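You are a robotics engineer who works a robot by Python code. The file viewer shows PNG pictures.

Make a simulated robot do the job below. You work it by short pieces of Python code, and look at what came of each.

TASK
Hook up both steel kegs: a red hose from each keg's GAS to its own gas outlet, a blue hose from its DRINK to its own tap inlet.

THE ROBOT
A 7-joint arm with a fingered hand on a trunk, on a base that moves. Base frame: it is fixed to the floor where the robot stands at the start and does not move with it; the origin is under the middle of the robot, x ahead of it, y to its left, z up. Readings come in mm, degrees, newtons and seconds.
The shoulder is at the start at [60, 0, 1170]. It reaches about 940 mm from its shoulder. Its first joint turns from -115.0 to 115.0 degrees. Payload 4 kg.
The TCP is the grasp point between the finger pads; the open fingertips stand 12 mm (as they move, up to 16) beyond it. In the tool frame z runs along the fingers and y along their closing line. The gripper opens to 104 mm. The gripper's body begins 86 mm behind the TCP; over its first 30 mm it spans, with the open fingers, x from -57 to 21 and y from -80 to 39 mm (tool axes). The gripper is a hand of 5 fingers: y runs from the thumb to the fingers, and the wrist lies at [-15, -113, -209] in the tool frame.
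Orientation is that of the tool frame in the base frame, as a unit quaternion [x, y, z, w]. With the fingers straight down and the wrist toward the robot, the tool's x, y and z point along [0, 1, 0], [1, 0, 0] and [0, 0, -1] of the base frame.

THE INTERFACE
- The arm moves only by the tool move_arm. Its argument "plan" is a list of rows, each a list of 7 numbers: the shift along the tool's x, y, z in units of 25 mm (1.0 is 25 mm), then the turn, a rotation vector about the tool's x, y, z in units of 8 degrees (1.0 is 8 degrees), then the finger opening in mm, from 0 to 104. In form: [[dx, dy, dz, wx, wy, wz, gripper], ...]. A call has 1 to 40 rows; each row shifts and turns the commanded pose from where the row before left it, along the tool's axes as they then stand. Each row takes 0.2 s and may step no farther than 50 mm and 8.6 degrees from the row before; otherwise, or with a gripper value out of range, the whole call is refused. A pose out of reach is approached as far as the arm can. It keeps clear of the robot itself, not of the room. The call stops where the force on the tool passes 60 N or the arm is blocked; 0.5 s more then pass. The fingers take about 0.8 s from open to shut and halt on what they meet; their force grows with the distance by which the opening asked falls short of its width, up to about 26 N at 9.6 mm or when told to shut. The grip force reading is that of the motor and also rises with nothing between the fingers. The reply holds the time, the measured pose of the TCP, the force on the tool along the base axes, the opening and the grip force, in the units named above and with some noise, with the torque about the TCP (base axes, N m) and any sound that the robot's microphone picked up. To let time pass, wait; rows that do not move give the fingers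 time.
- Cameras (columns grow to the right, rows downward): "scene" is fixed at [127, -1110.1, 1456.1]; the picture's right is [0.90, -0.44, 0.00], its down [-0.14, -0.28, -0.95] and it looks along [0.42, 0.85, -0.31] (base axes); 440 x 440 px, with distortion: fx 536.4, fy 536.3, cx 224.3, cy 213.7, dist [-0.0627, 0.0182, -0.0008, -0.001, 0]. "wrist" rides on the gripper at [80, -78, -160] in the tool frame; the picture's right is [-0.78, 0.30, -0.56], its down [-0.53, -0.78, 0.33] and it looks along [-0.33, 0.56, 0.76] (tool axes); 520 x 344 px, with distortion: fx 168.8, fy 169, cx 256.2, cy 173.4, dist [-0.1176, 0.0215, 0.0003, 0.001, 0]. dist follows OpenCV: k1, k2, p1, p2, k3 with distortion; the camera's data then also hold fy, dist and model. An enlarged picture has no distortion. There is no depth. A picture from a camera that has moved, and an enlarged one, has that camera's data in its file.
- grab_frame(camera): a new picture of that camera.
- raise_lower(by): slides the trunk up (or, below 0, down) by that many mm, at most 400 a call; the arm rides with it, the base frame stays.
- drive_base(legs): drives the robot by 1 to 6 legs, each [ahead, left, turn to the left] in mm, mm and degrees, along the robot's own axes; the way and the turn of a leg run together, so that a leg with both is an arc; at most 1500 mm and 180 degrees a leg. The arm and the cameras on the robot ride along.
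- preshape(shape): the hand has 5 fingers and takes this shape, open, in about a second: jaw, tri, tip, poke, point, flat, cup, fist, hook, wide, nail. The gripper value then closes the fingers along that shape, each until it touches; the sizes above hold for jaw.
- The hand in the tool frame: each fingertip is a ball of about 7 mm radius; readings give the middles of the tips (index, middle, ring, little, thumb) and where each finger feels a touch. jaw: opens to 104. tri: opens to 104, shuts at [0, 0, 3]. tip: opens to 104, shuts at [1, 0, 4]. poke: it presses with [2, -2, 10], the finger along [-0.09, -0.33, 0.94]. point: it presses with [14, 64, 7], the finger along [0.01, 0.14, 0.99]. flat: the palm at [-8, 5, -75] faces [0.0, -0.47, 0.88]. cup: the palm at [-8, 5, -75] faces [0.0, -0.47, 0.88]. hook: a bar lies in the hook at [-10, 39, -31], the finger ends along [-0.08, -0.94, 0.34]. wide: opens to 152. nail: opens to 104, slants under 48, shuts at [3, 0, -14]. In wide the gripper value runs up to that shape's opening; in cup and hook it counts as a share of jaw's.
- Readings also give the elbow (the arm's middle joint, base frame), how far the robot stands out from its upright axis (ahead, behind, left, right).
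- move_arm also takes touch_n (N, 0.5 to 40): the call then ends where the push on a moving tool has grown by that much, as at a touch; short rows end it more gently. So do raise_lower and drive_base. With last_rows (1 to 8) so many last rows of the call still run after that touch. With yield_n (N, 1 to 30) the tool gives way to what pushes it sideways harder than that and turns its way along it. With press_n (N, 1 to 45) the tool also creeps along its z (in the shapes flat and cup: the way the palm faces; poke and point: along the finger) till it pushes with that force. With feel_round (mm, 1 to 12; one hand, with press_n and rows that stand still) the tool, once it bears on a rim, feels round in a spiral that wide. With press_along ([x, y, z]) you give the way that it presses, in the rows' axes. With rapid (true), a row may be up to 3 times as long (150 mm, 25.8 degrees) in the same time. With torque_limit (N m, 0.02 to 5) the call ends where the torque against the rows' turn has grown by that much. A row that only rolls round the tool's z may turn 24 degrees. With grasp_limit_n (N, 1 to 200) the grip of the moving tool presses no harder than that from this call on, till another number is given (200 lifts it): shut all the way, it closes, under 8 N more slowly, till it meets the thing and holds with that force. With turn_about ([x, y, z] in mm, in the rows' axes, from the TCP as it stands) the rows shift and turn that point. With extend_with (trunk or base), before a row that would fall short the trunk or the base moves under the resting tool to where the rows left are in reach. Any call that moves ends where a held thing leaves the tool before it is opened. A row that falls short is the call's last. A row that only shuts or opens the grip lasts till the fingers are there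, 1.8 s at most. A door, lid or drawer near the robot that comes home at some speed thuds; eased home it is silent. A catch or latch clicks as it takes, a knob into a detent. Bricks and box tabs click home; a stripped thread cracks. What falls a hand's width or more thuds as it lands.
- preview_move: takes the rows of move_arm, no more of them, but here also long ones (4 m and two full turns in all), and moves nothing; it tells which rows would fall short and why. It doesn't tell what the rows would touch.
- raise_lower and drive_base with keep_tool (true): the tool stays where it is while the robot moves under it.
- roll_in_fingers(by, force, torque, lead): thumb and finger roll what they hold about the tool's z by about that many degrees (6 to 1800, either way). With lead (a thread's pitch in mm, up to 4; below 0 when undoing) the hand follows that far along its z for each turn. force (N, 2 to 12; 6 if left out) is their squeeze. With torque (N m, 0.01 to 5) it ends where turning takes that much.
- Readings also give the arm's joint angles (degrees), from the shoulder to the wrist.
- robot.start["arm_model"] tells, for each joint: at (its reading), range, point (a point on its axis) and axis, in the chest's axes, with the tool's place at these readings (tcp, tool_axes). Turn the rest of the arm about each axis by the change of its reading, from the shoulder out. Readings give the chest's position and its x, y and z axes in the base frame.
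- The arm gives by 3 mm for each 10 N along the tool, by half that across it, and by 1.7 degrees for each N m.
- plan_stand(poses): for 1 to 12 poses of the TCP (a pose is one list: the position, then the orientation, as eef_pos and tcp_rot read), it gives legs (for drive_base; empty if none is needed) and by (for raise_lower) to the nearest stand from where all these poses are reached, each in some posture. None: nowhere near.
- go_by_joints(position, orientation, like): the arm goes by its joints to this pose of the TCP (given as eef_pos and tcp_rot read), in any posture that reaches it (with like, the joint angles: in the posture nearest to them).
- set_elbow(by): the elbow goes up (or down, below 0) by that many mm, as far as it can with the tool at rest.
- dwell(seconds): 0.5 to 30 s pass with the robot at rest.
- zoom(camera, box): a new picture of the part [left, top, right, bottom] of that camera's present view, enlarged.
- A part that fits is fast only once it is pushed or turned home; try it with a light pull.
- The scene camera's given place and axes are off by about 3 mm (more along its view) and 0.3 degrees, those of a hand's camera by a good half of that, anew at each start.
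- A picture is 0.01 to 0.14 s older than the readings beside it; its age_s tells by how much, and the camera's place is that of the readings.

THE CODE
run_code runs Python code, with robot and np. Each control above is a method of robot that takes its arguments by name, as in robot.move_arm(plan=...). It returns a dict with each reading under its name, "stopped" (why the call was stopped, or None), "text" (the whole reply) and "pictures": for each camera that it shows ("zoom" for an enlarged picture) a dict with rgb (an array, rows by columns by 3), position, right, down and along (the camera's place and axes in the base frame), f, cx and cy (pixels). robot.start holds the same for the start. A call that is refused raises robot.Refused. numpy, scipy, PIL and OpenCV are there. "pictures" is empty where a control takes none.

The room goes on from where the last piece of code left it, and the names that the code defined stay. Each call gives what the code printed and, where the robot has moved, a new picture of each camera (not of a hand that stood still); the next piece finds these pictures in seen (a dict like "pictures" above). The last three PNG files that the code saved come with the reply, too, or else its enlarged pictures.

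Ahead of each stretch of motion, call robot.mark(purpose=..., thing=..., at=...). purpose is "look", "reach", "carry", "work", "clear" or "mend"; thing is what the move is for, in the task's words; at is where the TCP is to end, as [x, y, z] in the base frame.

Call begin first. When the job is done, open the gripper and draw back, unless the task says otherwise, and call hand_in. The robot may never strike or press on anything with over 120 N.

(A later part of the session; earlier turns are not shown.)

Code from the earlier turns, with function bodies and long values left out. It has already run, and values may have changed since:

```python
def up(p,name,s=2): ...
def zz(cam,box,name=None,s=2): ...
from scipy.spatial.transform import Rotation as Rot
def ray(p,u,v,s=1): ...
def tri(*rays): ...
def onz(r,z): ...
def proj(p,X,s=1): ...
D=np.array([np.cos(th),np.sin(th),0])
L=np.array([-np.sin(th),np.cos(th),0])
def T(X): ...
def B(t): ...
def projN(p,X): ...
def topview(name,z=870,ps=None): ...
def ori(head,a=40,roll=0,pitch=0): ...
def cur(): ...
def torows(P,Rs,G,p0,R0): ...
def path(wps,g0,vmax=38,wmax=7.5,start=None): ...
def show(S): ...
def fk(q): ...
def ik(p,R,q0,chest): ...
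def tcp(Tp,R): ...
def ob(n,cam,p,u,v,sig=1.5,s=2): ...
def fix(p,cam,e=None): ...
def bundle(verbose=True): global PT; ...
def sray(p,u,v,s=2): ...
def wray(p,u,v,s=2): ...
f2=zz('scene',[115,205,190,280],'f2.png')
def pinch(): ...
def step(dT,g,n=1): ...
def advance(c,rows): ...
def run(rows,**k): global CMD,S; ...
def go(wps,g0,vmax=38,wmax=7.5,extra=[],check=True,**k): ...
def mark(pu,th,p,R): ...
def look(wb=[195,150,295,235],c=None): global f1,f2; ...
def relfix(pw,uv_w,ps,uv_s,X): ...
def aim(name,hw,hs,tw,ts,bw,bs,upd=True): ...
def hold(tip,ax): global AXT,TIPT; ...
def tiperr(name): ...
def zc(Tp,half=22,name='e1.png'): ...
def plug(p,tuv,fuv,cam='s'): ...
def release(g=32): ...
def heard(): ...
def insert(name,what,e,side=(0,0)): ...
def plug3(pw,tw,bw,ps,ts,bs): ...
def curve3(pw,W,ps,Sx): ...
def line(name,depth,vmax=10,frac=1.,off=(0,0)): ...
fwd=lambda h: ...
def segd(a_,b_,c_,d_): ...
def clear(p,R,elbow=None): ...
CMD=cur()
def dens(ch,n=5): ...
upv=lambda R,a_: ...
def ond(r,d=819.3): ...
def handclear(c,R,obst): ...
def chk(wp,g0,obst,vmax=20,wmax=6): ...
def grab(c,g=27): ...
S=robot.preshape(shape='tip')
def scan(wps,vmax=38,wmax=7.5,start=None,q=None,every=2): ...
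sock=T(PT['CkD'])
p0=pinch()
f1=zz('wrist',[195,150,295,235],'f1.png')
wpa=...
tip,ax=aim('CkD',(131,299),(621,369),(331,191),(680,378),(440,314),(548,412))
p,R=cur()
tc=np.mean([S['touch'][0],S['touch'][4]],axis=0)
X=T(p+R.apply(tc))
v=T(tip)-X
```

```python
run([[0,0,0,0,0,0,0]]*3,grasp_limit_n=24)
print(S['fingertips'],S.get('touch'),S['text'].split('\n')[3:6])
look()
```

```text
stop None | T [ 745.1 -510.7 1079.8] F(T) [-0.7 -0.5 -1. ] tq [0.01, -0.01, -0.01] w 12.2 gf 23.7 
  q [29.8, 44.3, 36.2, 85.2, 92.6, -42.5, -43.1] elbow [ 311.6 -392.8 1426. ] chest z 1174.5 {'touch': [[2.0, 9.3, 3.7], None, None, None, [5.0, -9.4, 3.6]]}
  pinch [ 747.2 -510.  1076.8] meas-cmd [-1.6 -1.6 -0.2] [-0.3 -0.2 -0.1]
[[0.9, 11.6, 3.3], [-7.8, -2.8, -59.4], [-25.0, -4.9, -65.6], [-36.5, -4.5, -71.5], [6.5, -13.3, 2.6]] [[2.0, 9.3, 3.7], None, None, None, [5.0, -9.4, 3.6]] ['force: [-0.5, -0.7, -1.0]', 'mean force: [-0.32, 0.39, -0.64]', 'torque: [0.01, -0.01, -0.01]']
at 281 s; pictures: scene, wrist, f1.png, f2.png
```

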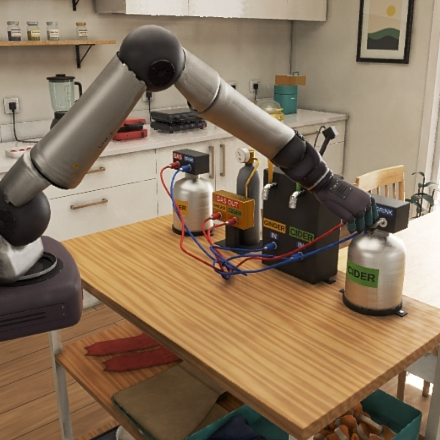

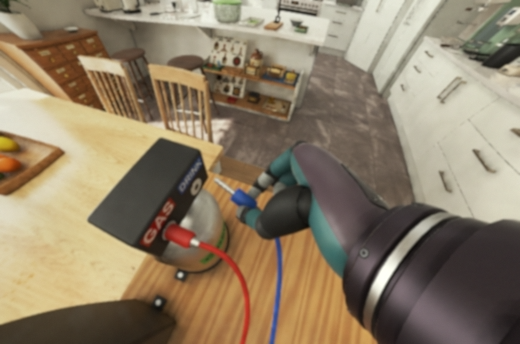

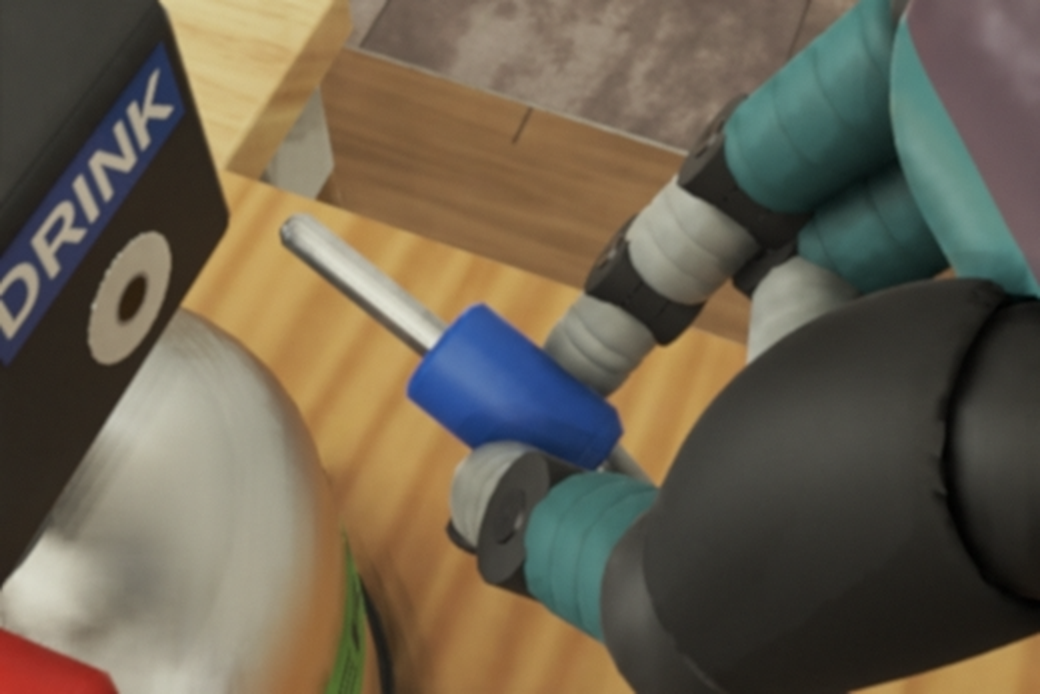

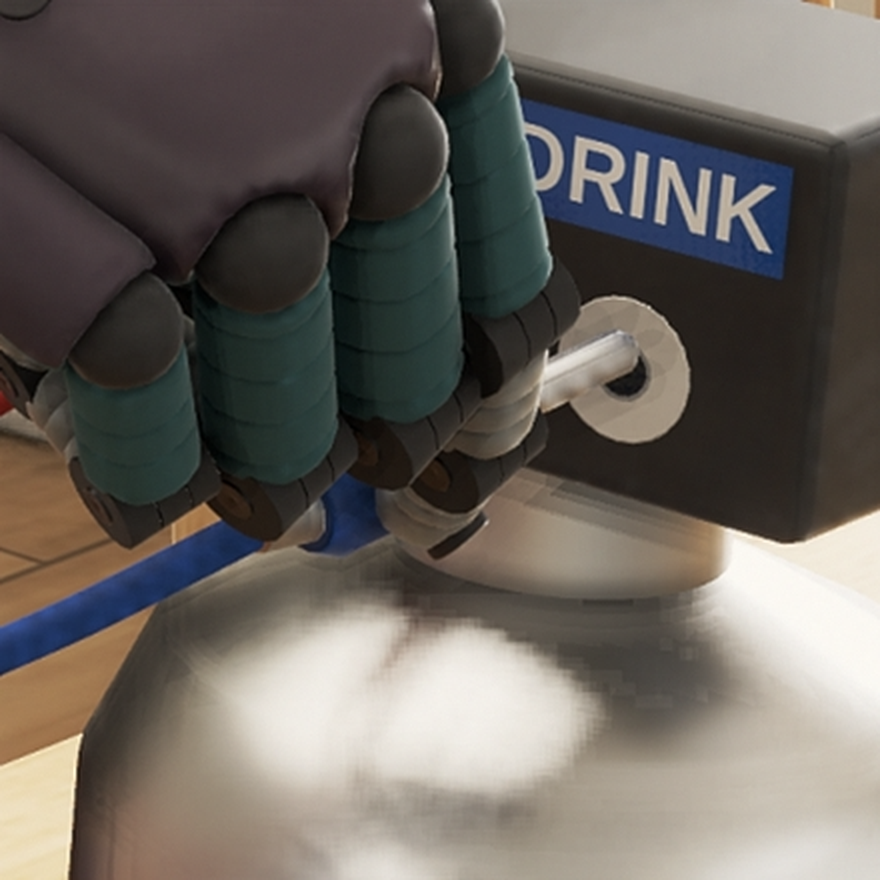

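```python
tip,ax=aim('CkD',(131,299),(621,369),(298,233),(617,355),(436,340),(548,390),upd=False);hold(tip,ax)
run([[0,0,0,0,0,0,0]]*2,grasp_limit_n=200)
print(S['fingertips'],S.get('touch'),S['text'].split('\n')[3:6])
look()
```

```text
hole [ 817.1 -508.4 1076.9] tip [ 794.2 -522.  1087.8] [0.6, 0.6] tip-hole [-22.9 -13.5  10.9] tip-pinch [ 47.  -12.   11.1] yaw -13.9 pitch 14.6
stop None | T [ 745.  -510.7 1079.8] F(T) [-0.8 -0.2 -0.2] tq [0.05, -0.02, -0.08] w 12.0 gf 25.9 
  q [29.8, 44.3, 36.2, 85.2, 92.6, -42.5, -43.1] elbow [ 311.6 -392.8 1426. ] chest z 1174.5 {'touch': [[2.4, 8.5, 3.5], None, None, None, [0.2, -9.9, 4.9]]}
  pinch [ 747.1 -510.  1076.8] meas-cmd [-1.7 -1.6 -0.2] [-0.3 -0.2 -0.1]
[[1.0, 12.4, 3.7], [-7.8, -2.8, -59.4], [-25.0, -4.9, -65.6], [-36.5, -4.5, -71.5], [1.1, -13.0, 3.1]] [[2.4, 8.5, 3.5], None, None, None, [0.2, -9.9, 4.9]] ['force: [-0.7, -0.4, -0.2]', 'mean force: [-0.49, 0.46, -0.53]', 'torque: [0.05, -0.02, -0.08]']
at 282 s; pictures: scene, wrist, f1.png, f2.png
```

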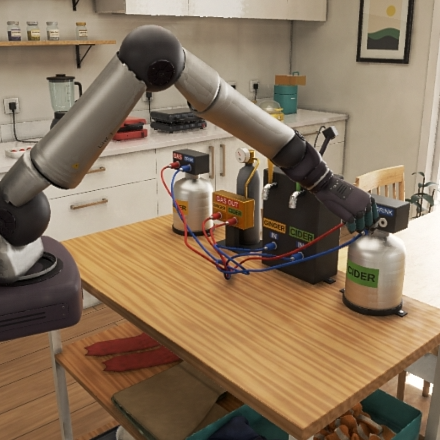

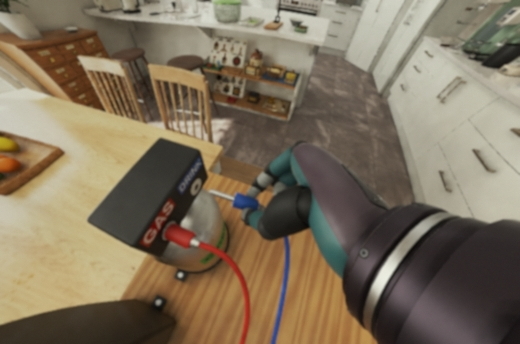

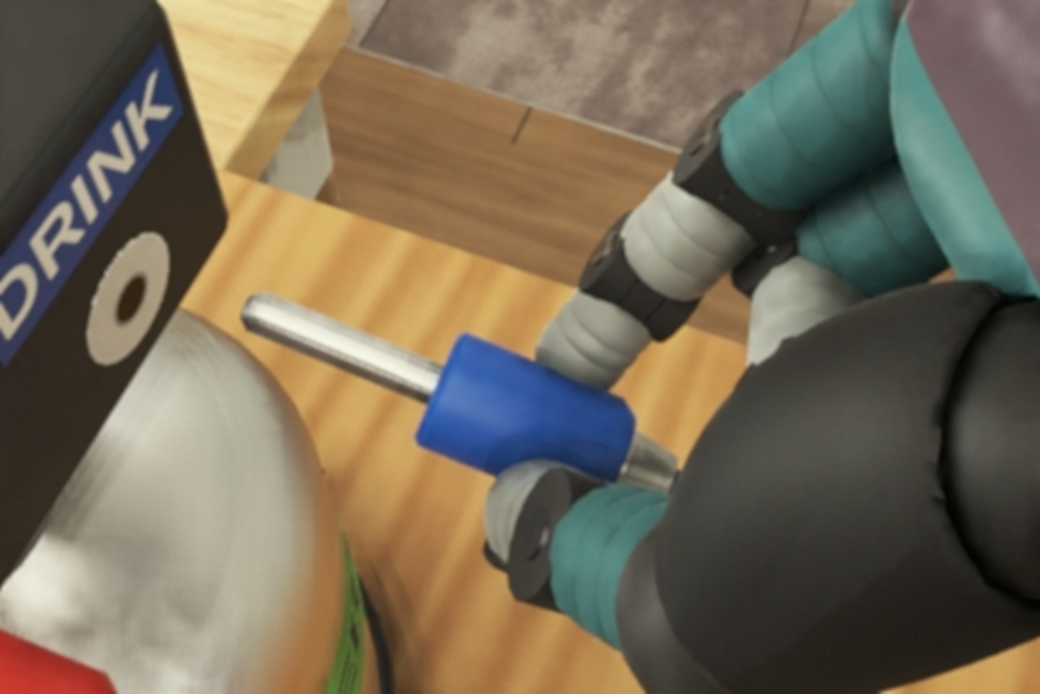

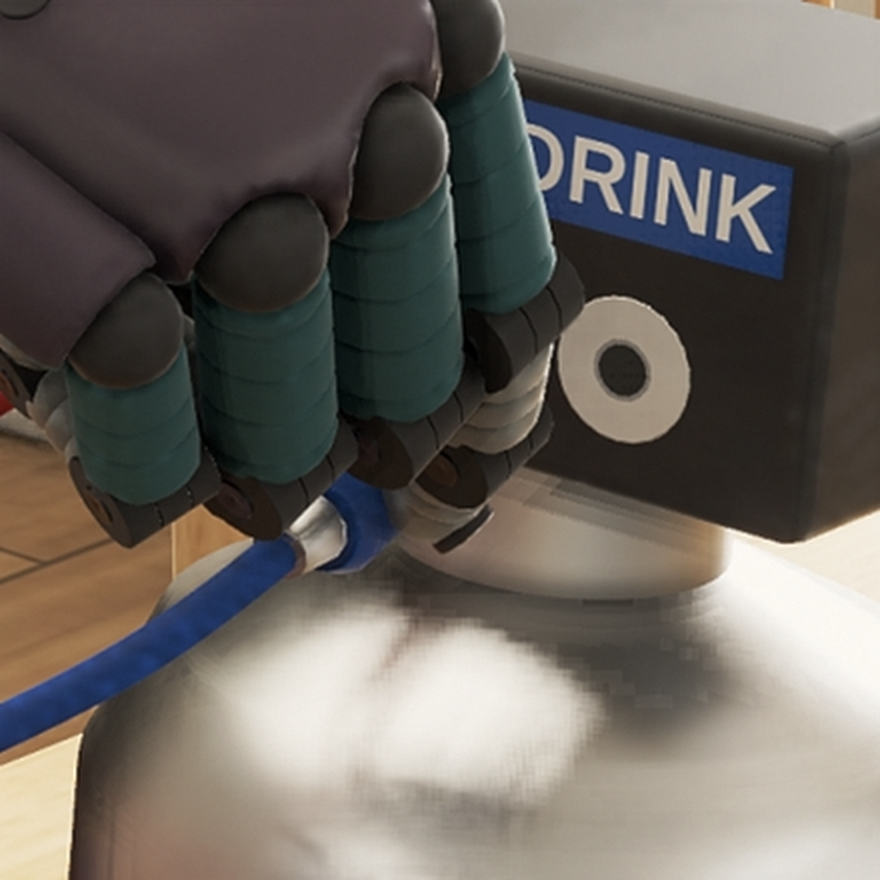

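```python
def aim2(name,hw,hs,tw,bw,bs,ln=64.8):
    X=PT[name];qw,qs=relfix(f1,hw,f2,hs,X)
    b,e=tri(ray(qw,*bw,2),ray(qs,*bs,2));o,d=ray(qw,*tw,2);d=d/np.linalg.norm(d)
    p,R=cur();pc=p+R.apply(np.mean([S['touch'][0],S['touch'][4]],axis=0));print('ferrule',T(b),e,'contact',T(pc),np.linalg.norm(pc-b))
    s0=(b-o)@d;h=np.linalg.norm(o+s0*d-b);print('h',h)
    for s in np.arange(-30,31,6):
        t=o+(s0+s)*d;ax=(t-b)/np.linalg.norm(t-b);aT=T(ax);v=pc-b
        print(s,'len %.1f'%np.linalg.norm(t-b),T(t-X),'yaw %.1f pitch %.1f'%(np.degrees(np.arctan2(aT[1],aT[0])),np.degrees(np.arcsin(aT[2]))),'contact off axis',T(v-ax*(v@ax)),proj(f2,t))
    return o,d,s0,b
o,d,s0,b=aim2('CkD',(131,299),(621,369),(262,315),(671,477),(291,553))
```

```text
ferrule [ 731.7 -513.  1071.5] [0.8, 0.8] contact [ 748.3 -509.9 1076.9] 17.80157115683574
h 63.53895352365034
-30 len 70.3 [-36.2  13.9  41.1] yaw 20.6 pitch 41.5 contact off axis [ 5.4 -1.1 -5.2] [202.4  71.1]
-24 len 67.9 [-34.1  11.6  36. ] yaw 17.5 pitch 37.6 contact off axis [ 4.1 -0.8 -4.7] [212.4  89.4]
-18 len 66.0 [-32.    9.3  30.8] yaw 14.6 pitch 33.3 contact off axis [ 2.8 -0.5 -3.9] [222.4 107.6]
-12 len 64.7 [-30.    6.9  25.7] yaw 11.8 pitch 28.8 contact off axis [ 1.7 -0.  -3. ] [232.3 125.9]
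-6 len 63.8 [-27.9   4.6  20.5] yaw 9.2 pitch 24.0 contact off axis [ 0.7  0.5 -1.7] [242.2 144.1]
0 len 63.5 [-25.8   2.3  15.4] yaw 6.7 pitch 19.2 contact off axis [-0.   1.2 -0.4] [252.1 162.2]
6 len 63.8 [-23.8   0.   10.3] yaw 4.3 pitch 14.3 contact off axis [-0.4  1.8  1.1] [262.  180.3]
12 len 64.7 [-21.7  -2.3   5.1] yaw 2.1 pitch 9.4 contact off axis [-0.5  2.5  2.6] [271.9 198.4]
18 len 66.0 [-19.6  -4.6  -0. ] yaw 0.1 pitch 4.7 contact off axis [-0.3  3.1  4.1] [281.7 216.4]
24 len 67.9 [-17.6  -6.9  -5.2] yaw -1.9 pitch 0.3 contact off axis [0.1 3.7 5.4] [291.6 234.4]
30 len 70.3 [-15.5  -9.2 -10.3] yaw -3.7 pitch -3.9 contact off axis [0.7 4.2 6.6] [301.4 252.3]
at 282 s; pictures: none, as the robot has not moved
```

```python
qw,qs=relfix(f1,(131,299),f2,(621,369),PT['CkD'])
r=ray(qw,443,387,2)[1];r/=np.linalg.norm(r)
for s in np.arange(-6,16,3):
    t=o+(s0+s)*d;ax=(t-b)/np.linalg.norm(t-b);aT=T(ax)
    print(s,'angle to edge-on %.1f'%np.degrees(np.arcsin(ax@r)),T(t-PT['CkD']),'yaw %.1f pitch %.1f'%(np.degrees(np.arctan2(aT[1],aT[0])),np.degrees(np.arcsin(aT[2]))))
w2=zz('wrist',[205,175,275,225],'w2.png')
e1=zc(pinch(),12,'e1.png')
```

```text
-6 angle to edge-on -13.4 [-27.9   4.6  20.5] yaw 9.2 pitch 24.0
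-3 angle to edge-on -10.7 [-26.9   3.5  18. ] yaw 7.9 pitch 21.6
0 angle to edge-on -8.0 [-25.8   2.3  15.4] yaw 6.7 pitch 19.2
3 angle to edge-on -5.3 [-24.8   1.2  12.8] yaw 5.5 pitch 16.7
6 angle to edge-on -2.6 [-23.8   0.   10.3] yaw 4.3 pitch 14.3
9 angle to edge-on 0.0 [-22.7  -1.1   7.7] yaw 3.2 pitch 11.8
12 angle to edge-on 2.7 [-21.7  -2.3   5.1] yaw 2.1 pitch 9.4
15 angle to edge-on 5.2 [-20.7  -3.4   2.6] yaw 1.1 pitch 7.1
at 282 s; pictures: w2.png, e1.png
```

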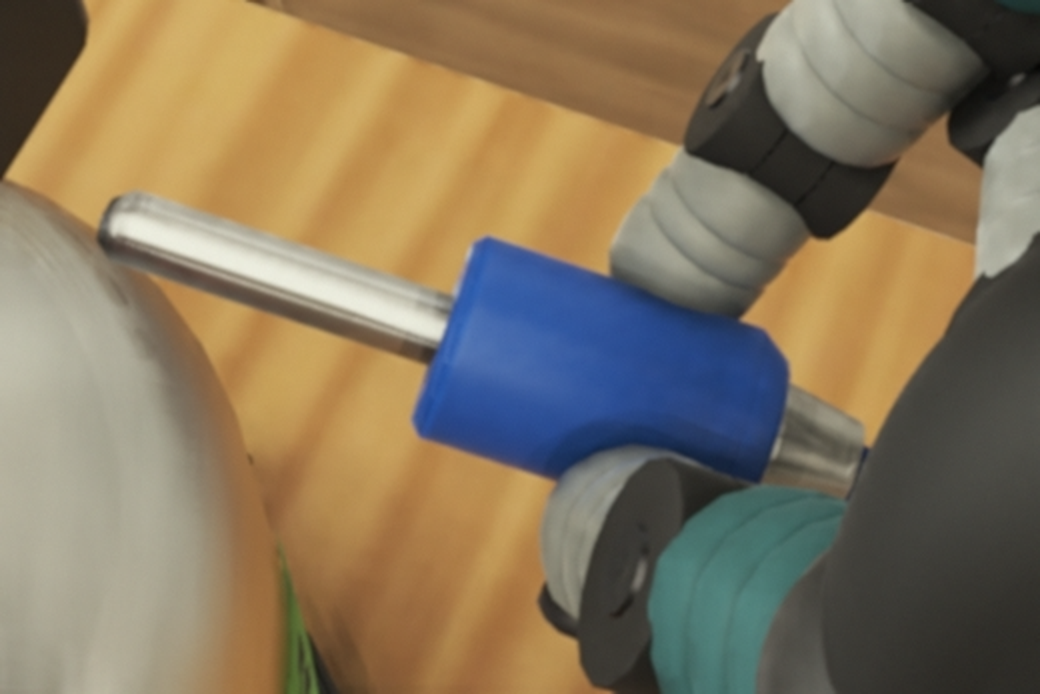

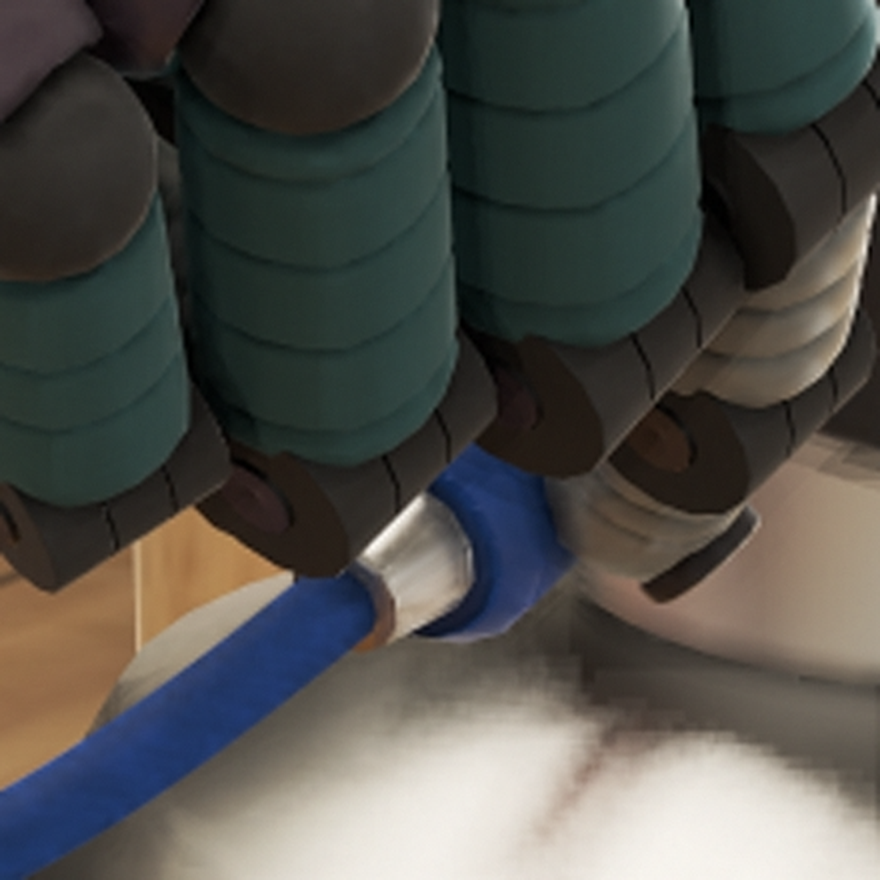

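```python
t=o+(s0+7)*d;ax=(t-b)/np.linalg.norm(t-b);hold(t,ax)
mark('carry','blue hose plug to the cider keg DRINK',T(PT['CkD'])-[53,0,0],CMD[1])
rows=line('CkD',-7,frac=0.8,off=(0,-0.5));P,Q=advance(CMD,rows);print(len(rows),clear(P,Q))
run(rows)
print(S['fingertips'],S.get('touch'),S['force'],tiperr('CkD'))
look()
```

```text
5 {'wrist': ('head', 122), 'cam': ('hC', 130), 'brk': ('hC', 145), 'back': ('head', 78)}
stop None | T [ 761.2 -507.2 1080. ] F(T) [-0.6  0.4 -0.8] tq [-0.03, -0.02, -0.04] w 11.5 gf 25.8 
  q [24.6, 50.0, 38.2, 71.7, 103.3, -57.5, -59.9] elbow [ 346.2 -391.5 1399.5] chest z 1174.5 {'touch': [[2.3, 8.8, 3.8], None, None, None, [-0.3, -9.6, 4.0]]}
  pinch [ 762.7 -506.5 1076.6] meas-cmd [-1.5 -1.1  0.7] [-0.  -0.   0.1]
  tip-hole [-6.9  0.7  0.2] yaw 0.9 pitch 2.5
[[2.0, 11.7, 4.2], [-7.8, -2.8, -59.4], [-25.0, -4.9, -65.6], [-36.5, -4.5, -71.5], [-0.1, -12.1, 2.6]] [[2.3, 8.8, 3.8], None, None, None, [-0.3, -9.6, 4.0]] [-0.7, 0.2, -0.8] [-6.9  0.7  0.2]
at 283 s; pictures: scene, wrist, f1.png, f2.png
```

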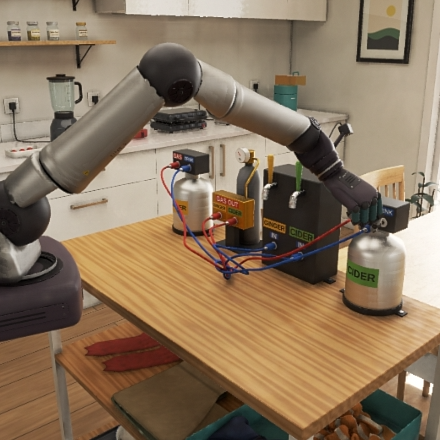

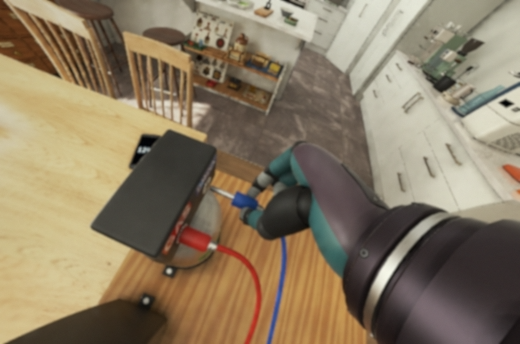

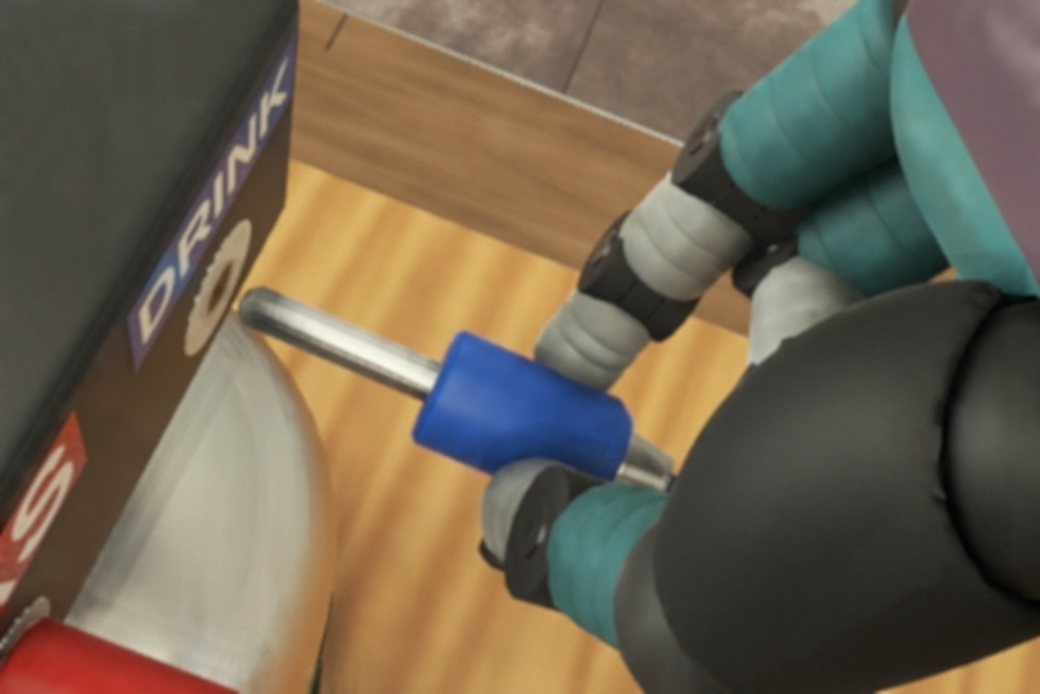

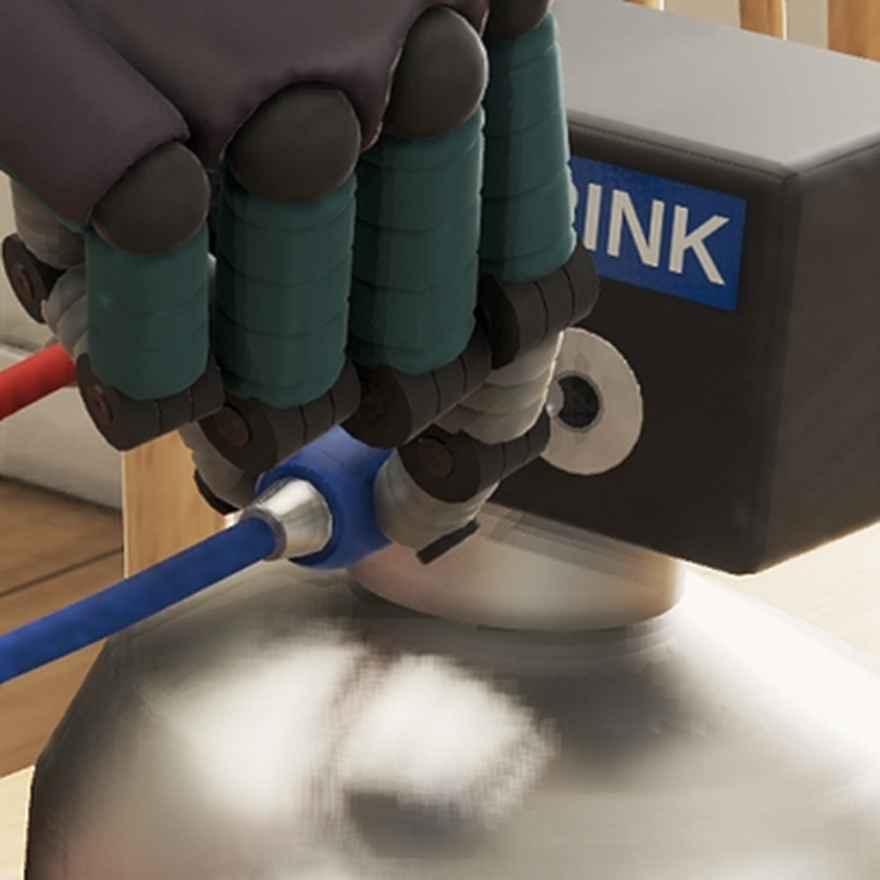

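```python
tip,ax=aim('CkD',(219,288),(574,401),(259,309),(543,403),(667,477),(262,532),upd=False);hold(tip,ax)
w2=zz('wrist',[200,170,240,200],'w2.png');e1=zc(T(PT['CkD']),9,'e1.png')
```

```text
hole [ 817.1 -508.4 1076.9] tip [ 810.6 -507.4 1077.7] [0.2, 0.2] tip-hole [-6.5  1.   0.8] tip-pinch [47.9 -0.9  1.1] yaw -0.4 pitch 3.0
at 283 s; pictures: w2.png, e1.png
```

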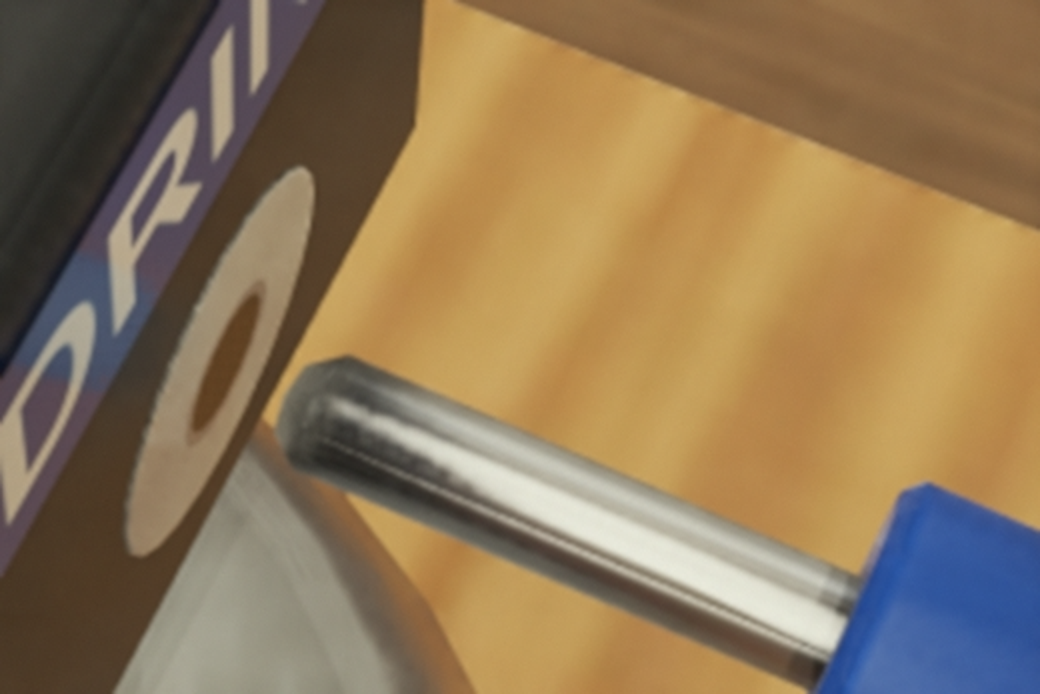

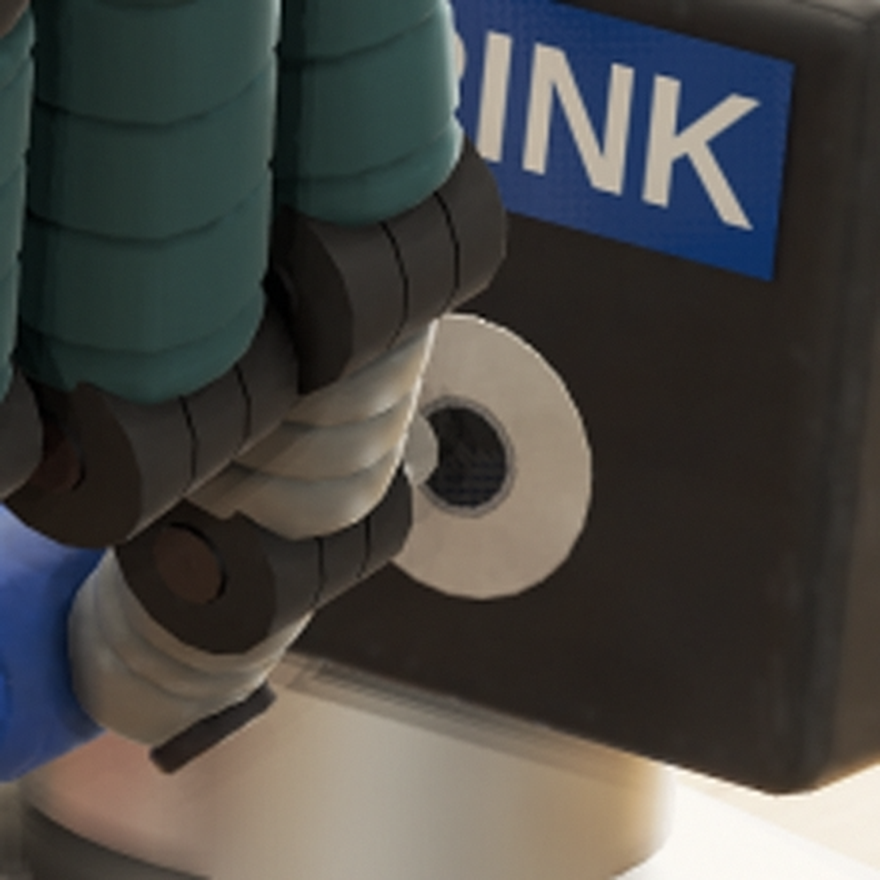

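```python
name='CkD';e=np.array([-6.5,0.9,0.8])
mark('work','push blue plug into the cider keg DRINK',T(PT[name])-[20,0,0],CMD[1])
run(step([0.5,-e[1],-e[2]],0)+step([1.5,0,0],0)+step([12-e[0]-2,0,0.3],0,4),touch_n=7)
e=tiperr(name)
if not S['stopped']:
    run(step([37-e[0],0,0],0,8),touch_n=27);e=tiperr(name);h=heard();print(h)
    if h:
        mark('work','light pull on the plug',T(PT[name])-[21,0,0],CMD[1])
        back=-(max(0,-T(S['force'])[0])*0.47+5.3)
        run(step([back,0,0],0,3)+[[0,0,0,0,0,0,0]]*2);tiperr(name);print(heard())
print(S['fingertips'],S.get('touch'),S['text'].split('\n')[3:6])
look(c=T(PT['CkD'])-[10,0,0])
```

```text
stop stopped in row 5: the force on the tool changed by as much as was asked; the commanded pose now lies on the row's line, as far along as the tool got | T [ 765.8 -508.7 1077.7] F(T) [-4.2  0.5 -0.2] tq [-0.01, -0.02, -0.04] w 11.6 gf 25.7 
  q [24.2, 51.0, 38.2, 70.1, 103.2, -57.9, -60.6] elbow [ 351.3 -389.5 1395. ] chest z 1174.8 {'touch': [[2.0, 8.2, 4.1], None, None, None, [0.8, -8.4, 3.2]]}
  pinch [ 767.4 -508.1 1074.3] meas-cmd [0. 0. 0.] [0. 0. 0.]
  tip-hole [-1.9 -0.6 -1.6] yaw -0.4 pitch 3.0
[[1.0, 11.7, 2.4], [-7.8, -2.8, -59.4], [-25.0, -4.9, -65.6], [-36.5, -4.5, -71.5], [2.2, -14.1, 3.1]] [[2.0, 8.2, 4.1], None, None, None, [0.8, -8.4, 3.2]] ['force: [-4.2, -0.6, -0.2]', 'torque: [-0.01, -0.02, -0.04]', 'gripper_width: 11.6']
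at 285 s; pictures: scene, wrist, f1.png, f2.png
```

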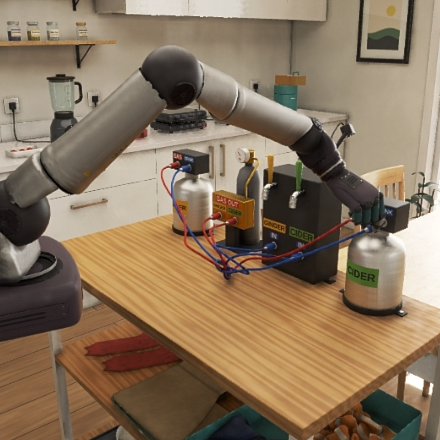

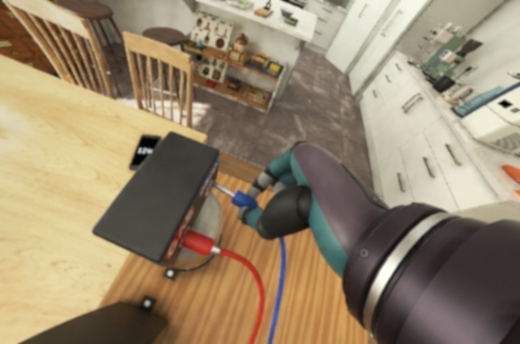

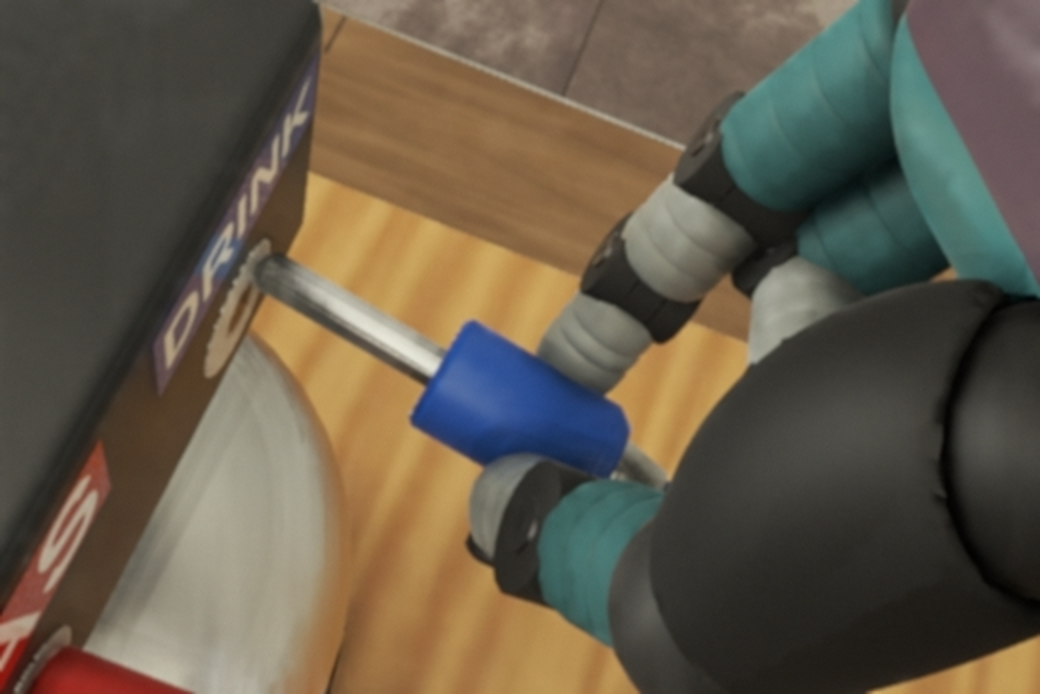

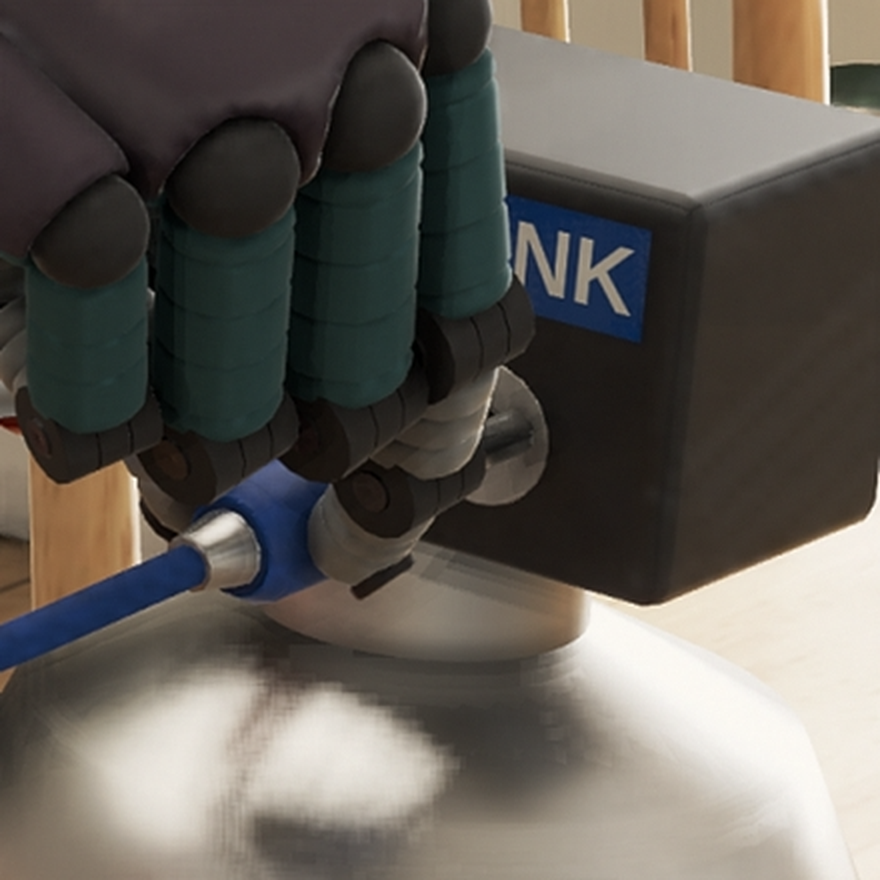

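```python
tip,ax=aim('CkD',(238,309),(480,434),(272,273),(512,431),(660,484),(192,566),upd=False);hold(tip,ax)
mark('mend','blue hose plug at the cider keg DRINK',T(PT['CkD'])-[53,0,0],CMD[1])
run(step([-4.0,0.5,0.5],0,2)+[[0,0,0,0,0,0,0]])
print(S['fingertips'],S.get('touch'),S['force'])
look(c=T(PT['CkD'])-[10,0,0])
```

```text
hole [ 817.1 -508.4 1076.9] tip [ 814.8 -514.6 1079.3] [0.2, 0.2] tip-hole [-2.3 -6.1  2.4] tip-pinch [47.4 -6.5  5. ] yaw -6.0 pitch 5.3
stop None | T [ 762.6 -507.7 1080.6] F(T) [-0.1  1.4 -0.2] tq [0.01, -0.03, -0.04] w 13.4 gf 11.5 
  q [24.5, 50.3, 38.3, 71.1, 103.4, -57.9, -60.2] elbow [ 346.  -389.6 1399.4] chest z 1174.5 {'touch': [[0.4, 7.6, 3.5], None, None, None, [2.1, -10.4, 4.1]]}
  pinch [ 764.1 -507.  1077.2] meas-cmd [0.8 0.6 2.4] [ 0.  -0.  -0.1]
[[1.0, 11.7, 2.4], [-7.5, -2.2, -59.2], [-25.3, -3.9, -65.5], [-36.5, -4.5, -71.5], [3.6, -14.9, 2.4]] [[0.4, 7.6, 3.5], None, None, None, [2.1, -10.4, 4.1]] [-0.5, 1.3, -0.2]
at 286 s; pictures: scene, wrist, f1.png, f2.png
```

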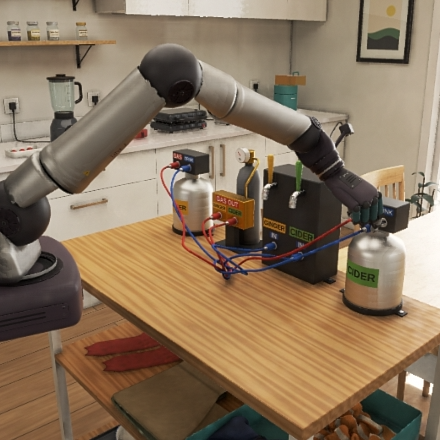

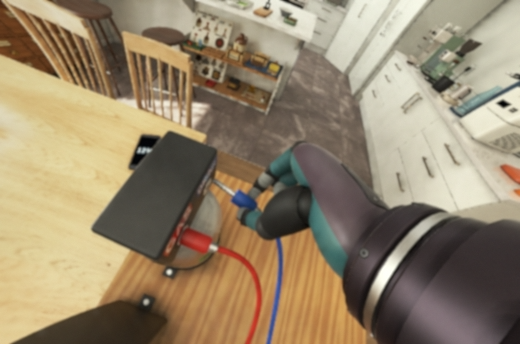

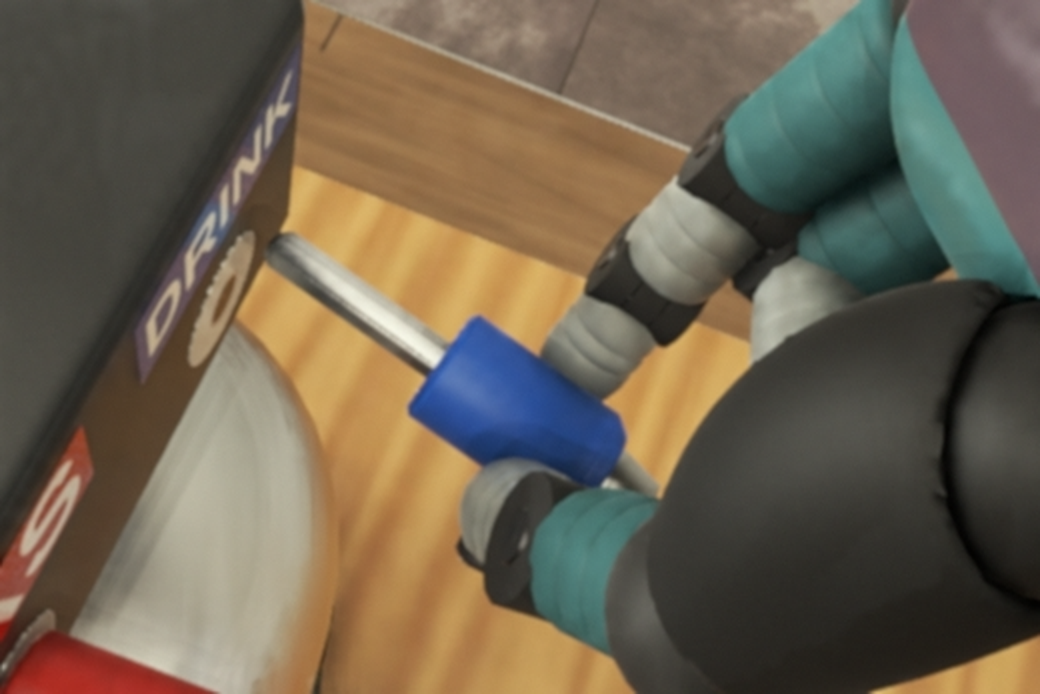

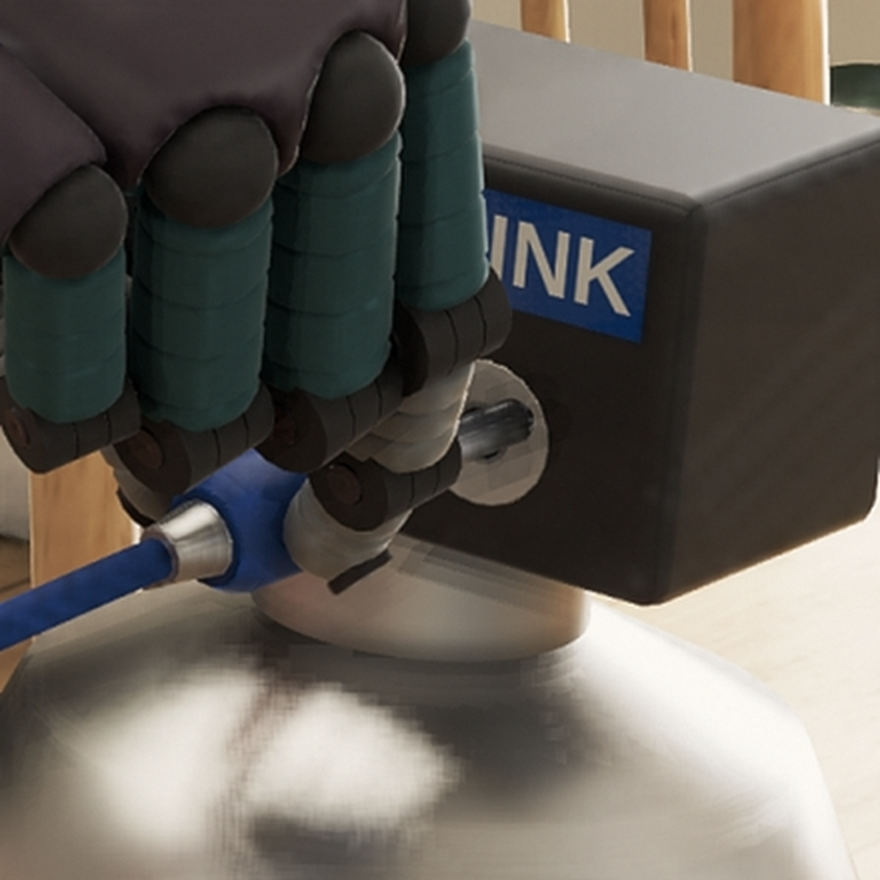

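```python
tip,ax=aim('CkD',(222,298),(480,434),(285,253),(512,420),(648,497),(155,562),upd=False)
run([[0,0,0,0,0,0,0]]*2,grasp_limit_n=200)
print(S['fingertips'],S.get('touch'),S['force'])
look(c=T(PT['CkD'])-[10,0,0])
```

```text
hole [ 817.1 -508.4 1076.9] tip [ 811.3 -516.4 1082.1] [0.3, 0.3] tip-hole [-5.8 -7.9  5.2] tip-pinch [47.2 -9.4  4.9] yaw -10.9 pitch 7.5
stop None | T [ 762.6 -507.8 1080.6] F(T) [-0.5  1.3 -1. ] tq [0.05, -0.03, -0.04] w 13.7 gf 11.7 
  q [24.5, 50.3, 38.3, 71.1, 103.4, -57.9, -60.2] elbow [ 346.  -389.6 1399.4] chest z 1174.5 {'touch': [[1.2, 7.8, 4.0], None, None, None, [0.1, -9.9, 3.9]]}
  pinch [ 764.1 -507.1 1077.2] meas-cmd [0.7 0.5 2.4] [ 0.  -0.  -0.1]
[[1.0, 11.7, 2.4], [-7.5, -2.2, -59.2], [-25.3, -3.9, -65.5], [-36.5, -4.5, -71.5], [3.6, -14.9, 2.4]] [[1.2, 7.8, 4.0], None, None, None, [0.1, -9.9, 3.9]] [-0.8, 1.1, -1.0]
at 287 s; pictures: scene, wrist, f1.png, f2.png
```

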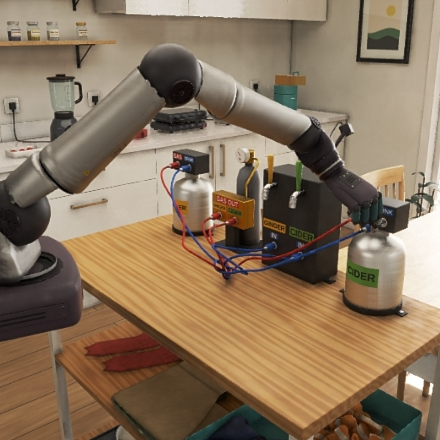

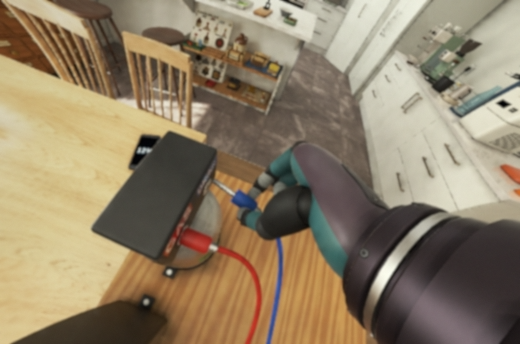

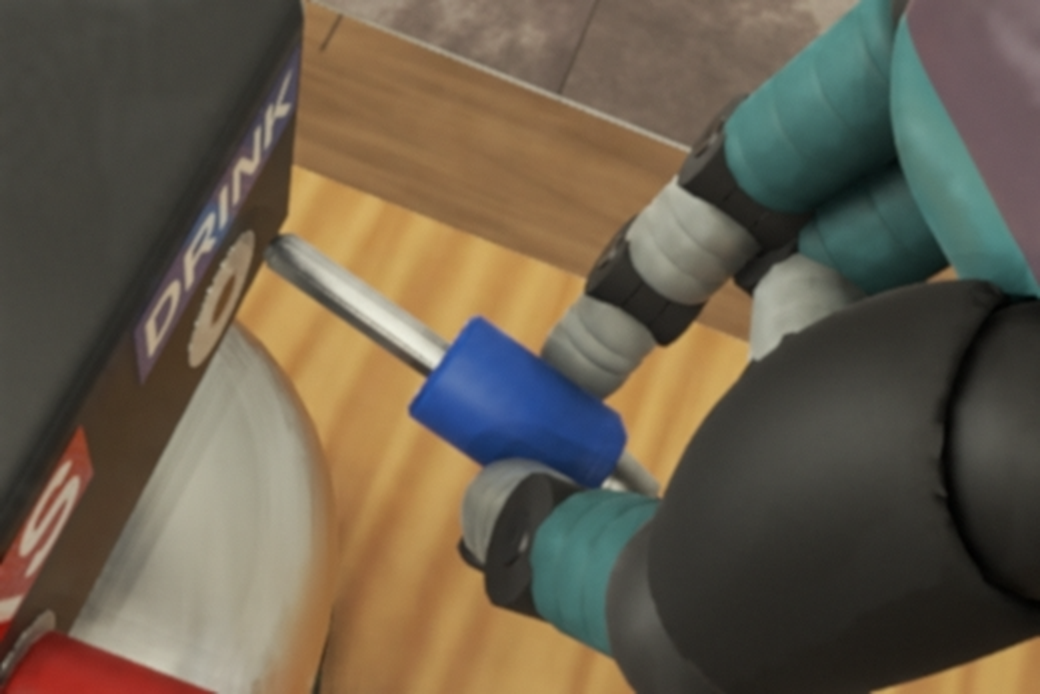

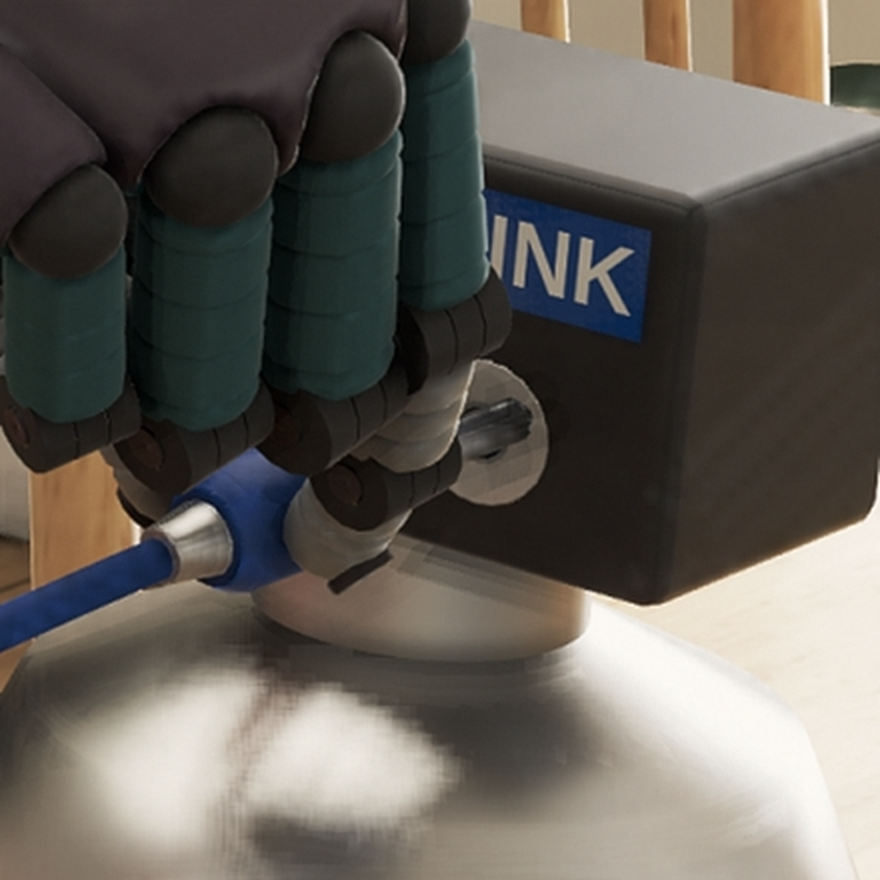

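```python
hold(tip,ax)
p,R=cur();R2=Rot.from_rotvec([0,0,6],degrees=True)*R
p2=PT['CkD']-5.8*D+1.0*L-R2.apply(TIPT)
run(path([(p2,R2,0)],0,vmax=6,wmax=3)+[[0,0,0,0,0,0,0]])
print(S['fingertips'],S.get('touch'),S['force'],tiperr('CkD'))
look(c=T(PT['CkD'])-[10,0,0])
```

```text
stop None | T [ 762.4 -503.7 1074.5] F(T) [-0.6  1.1 -0.1] tq [0.0, -0.02, -0.02] w 13.2 gf 26.0 
  q [26.7, 49.7, 39.4, 73.9, 102.2, -53.1, -63.7] elbow [ 340.3 -396.4 1401. ] chest z 1174.5 {'touch': [[0.8, 7.5, 3.3], None, None, None, [-0.9, -8.8, 4.0]]}
  pinch [ 763.9 -502.9 1071.1] meas-cmd [1.2 0.8 1.5] [-0.1  0.2 -0.1]
  tip-hole [-5.3  1.3 -1.1] yaw -4.9 pitch 7.4
[[1.0, 11.7, 2.4], [-7.5, -2.2, -59.2], [-25.3, -3.9, -65.5], [-36.5, -4.5, -71.5], [0.9, -14.5, 2.5]] [[0.8, 7.5, 3.3], None, None, None, [-0.9, -8.8, 4.0]] [-0.9, 0.9, -0.1] [-5.3  1.3 -1.1]
at 289 s; pictures: scene, wrist, f1.png, f2.png
```

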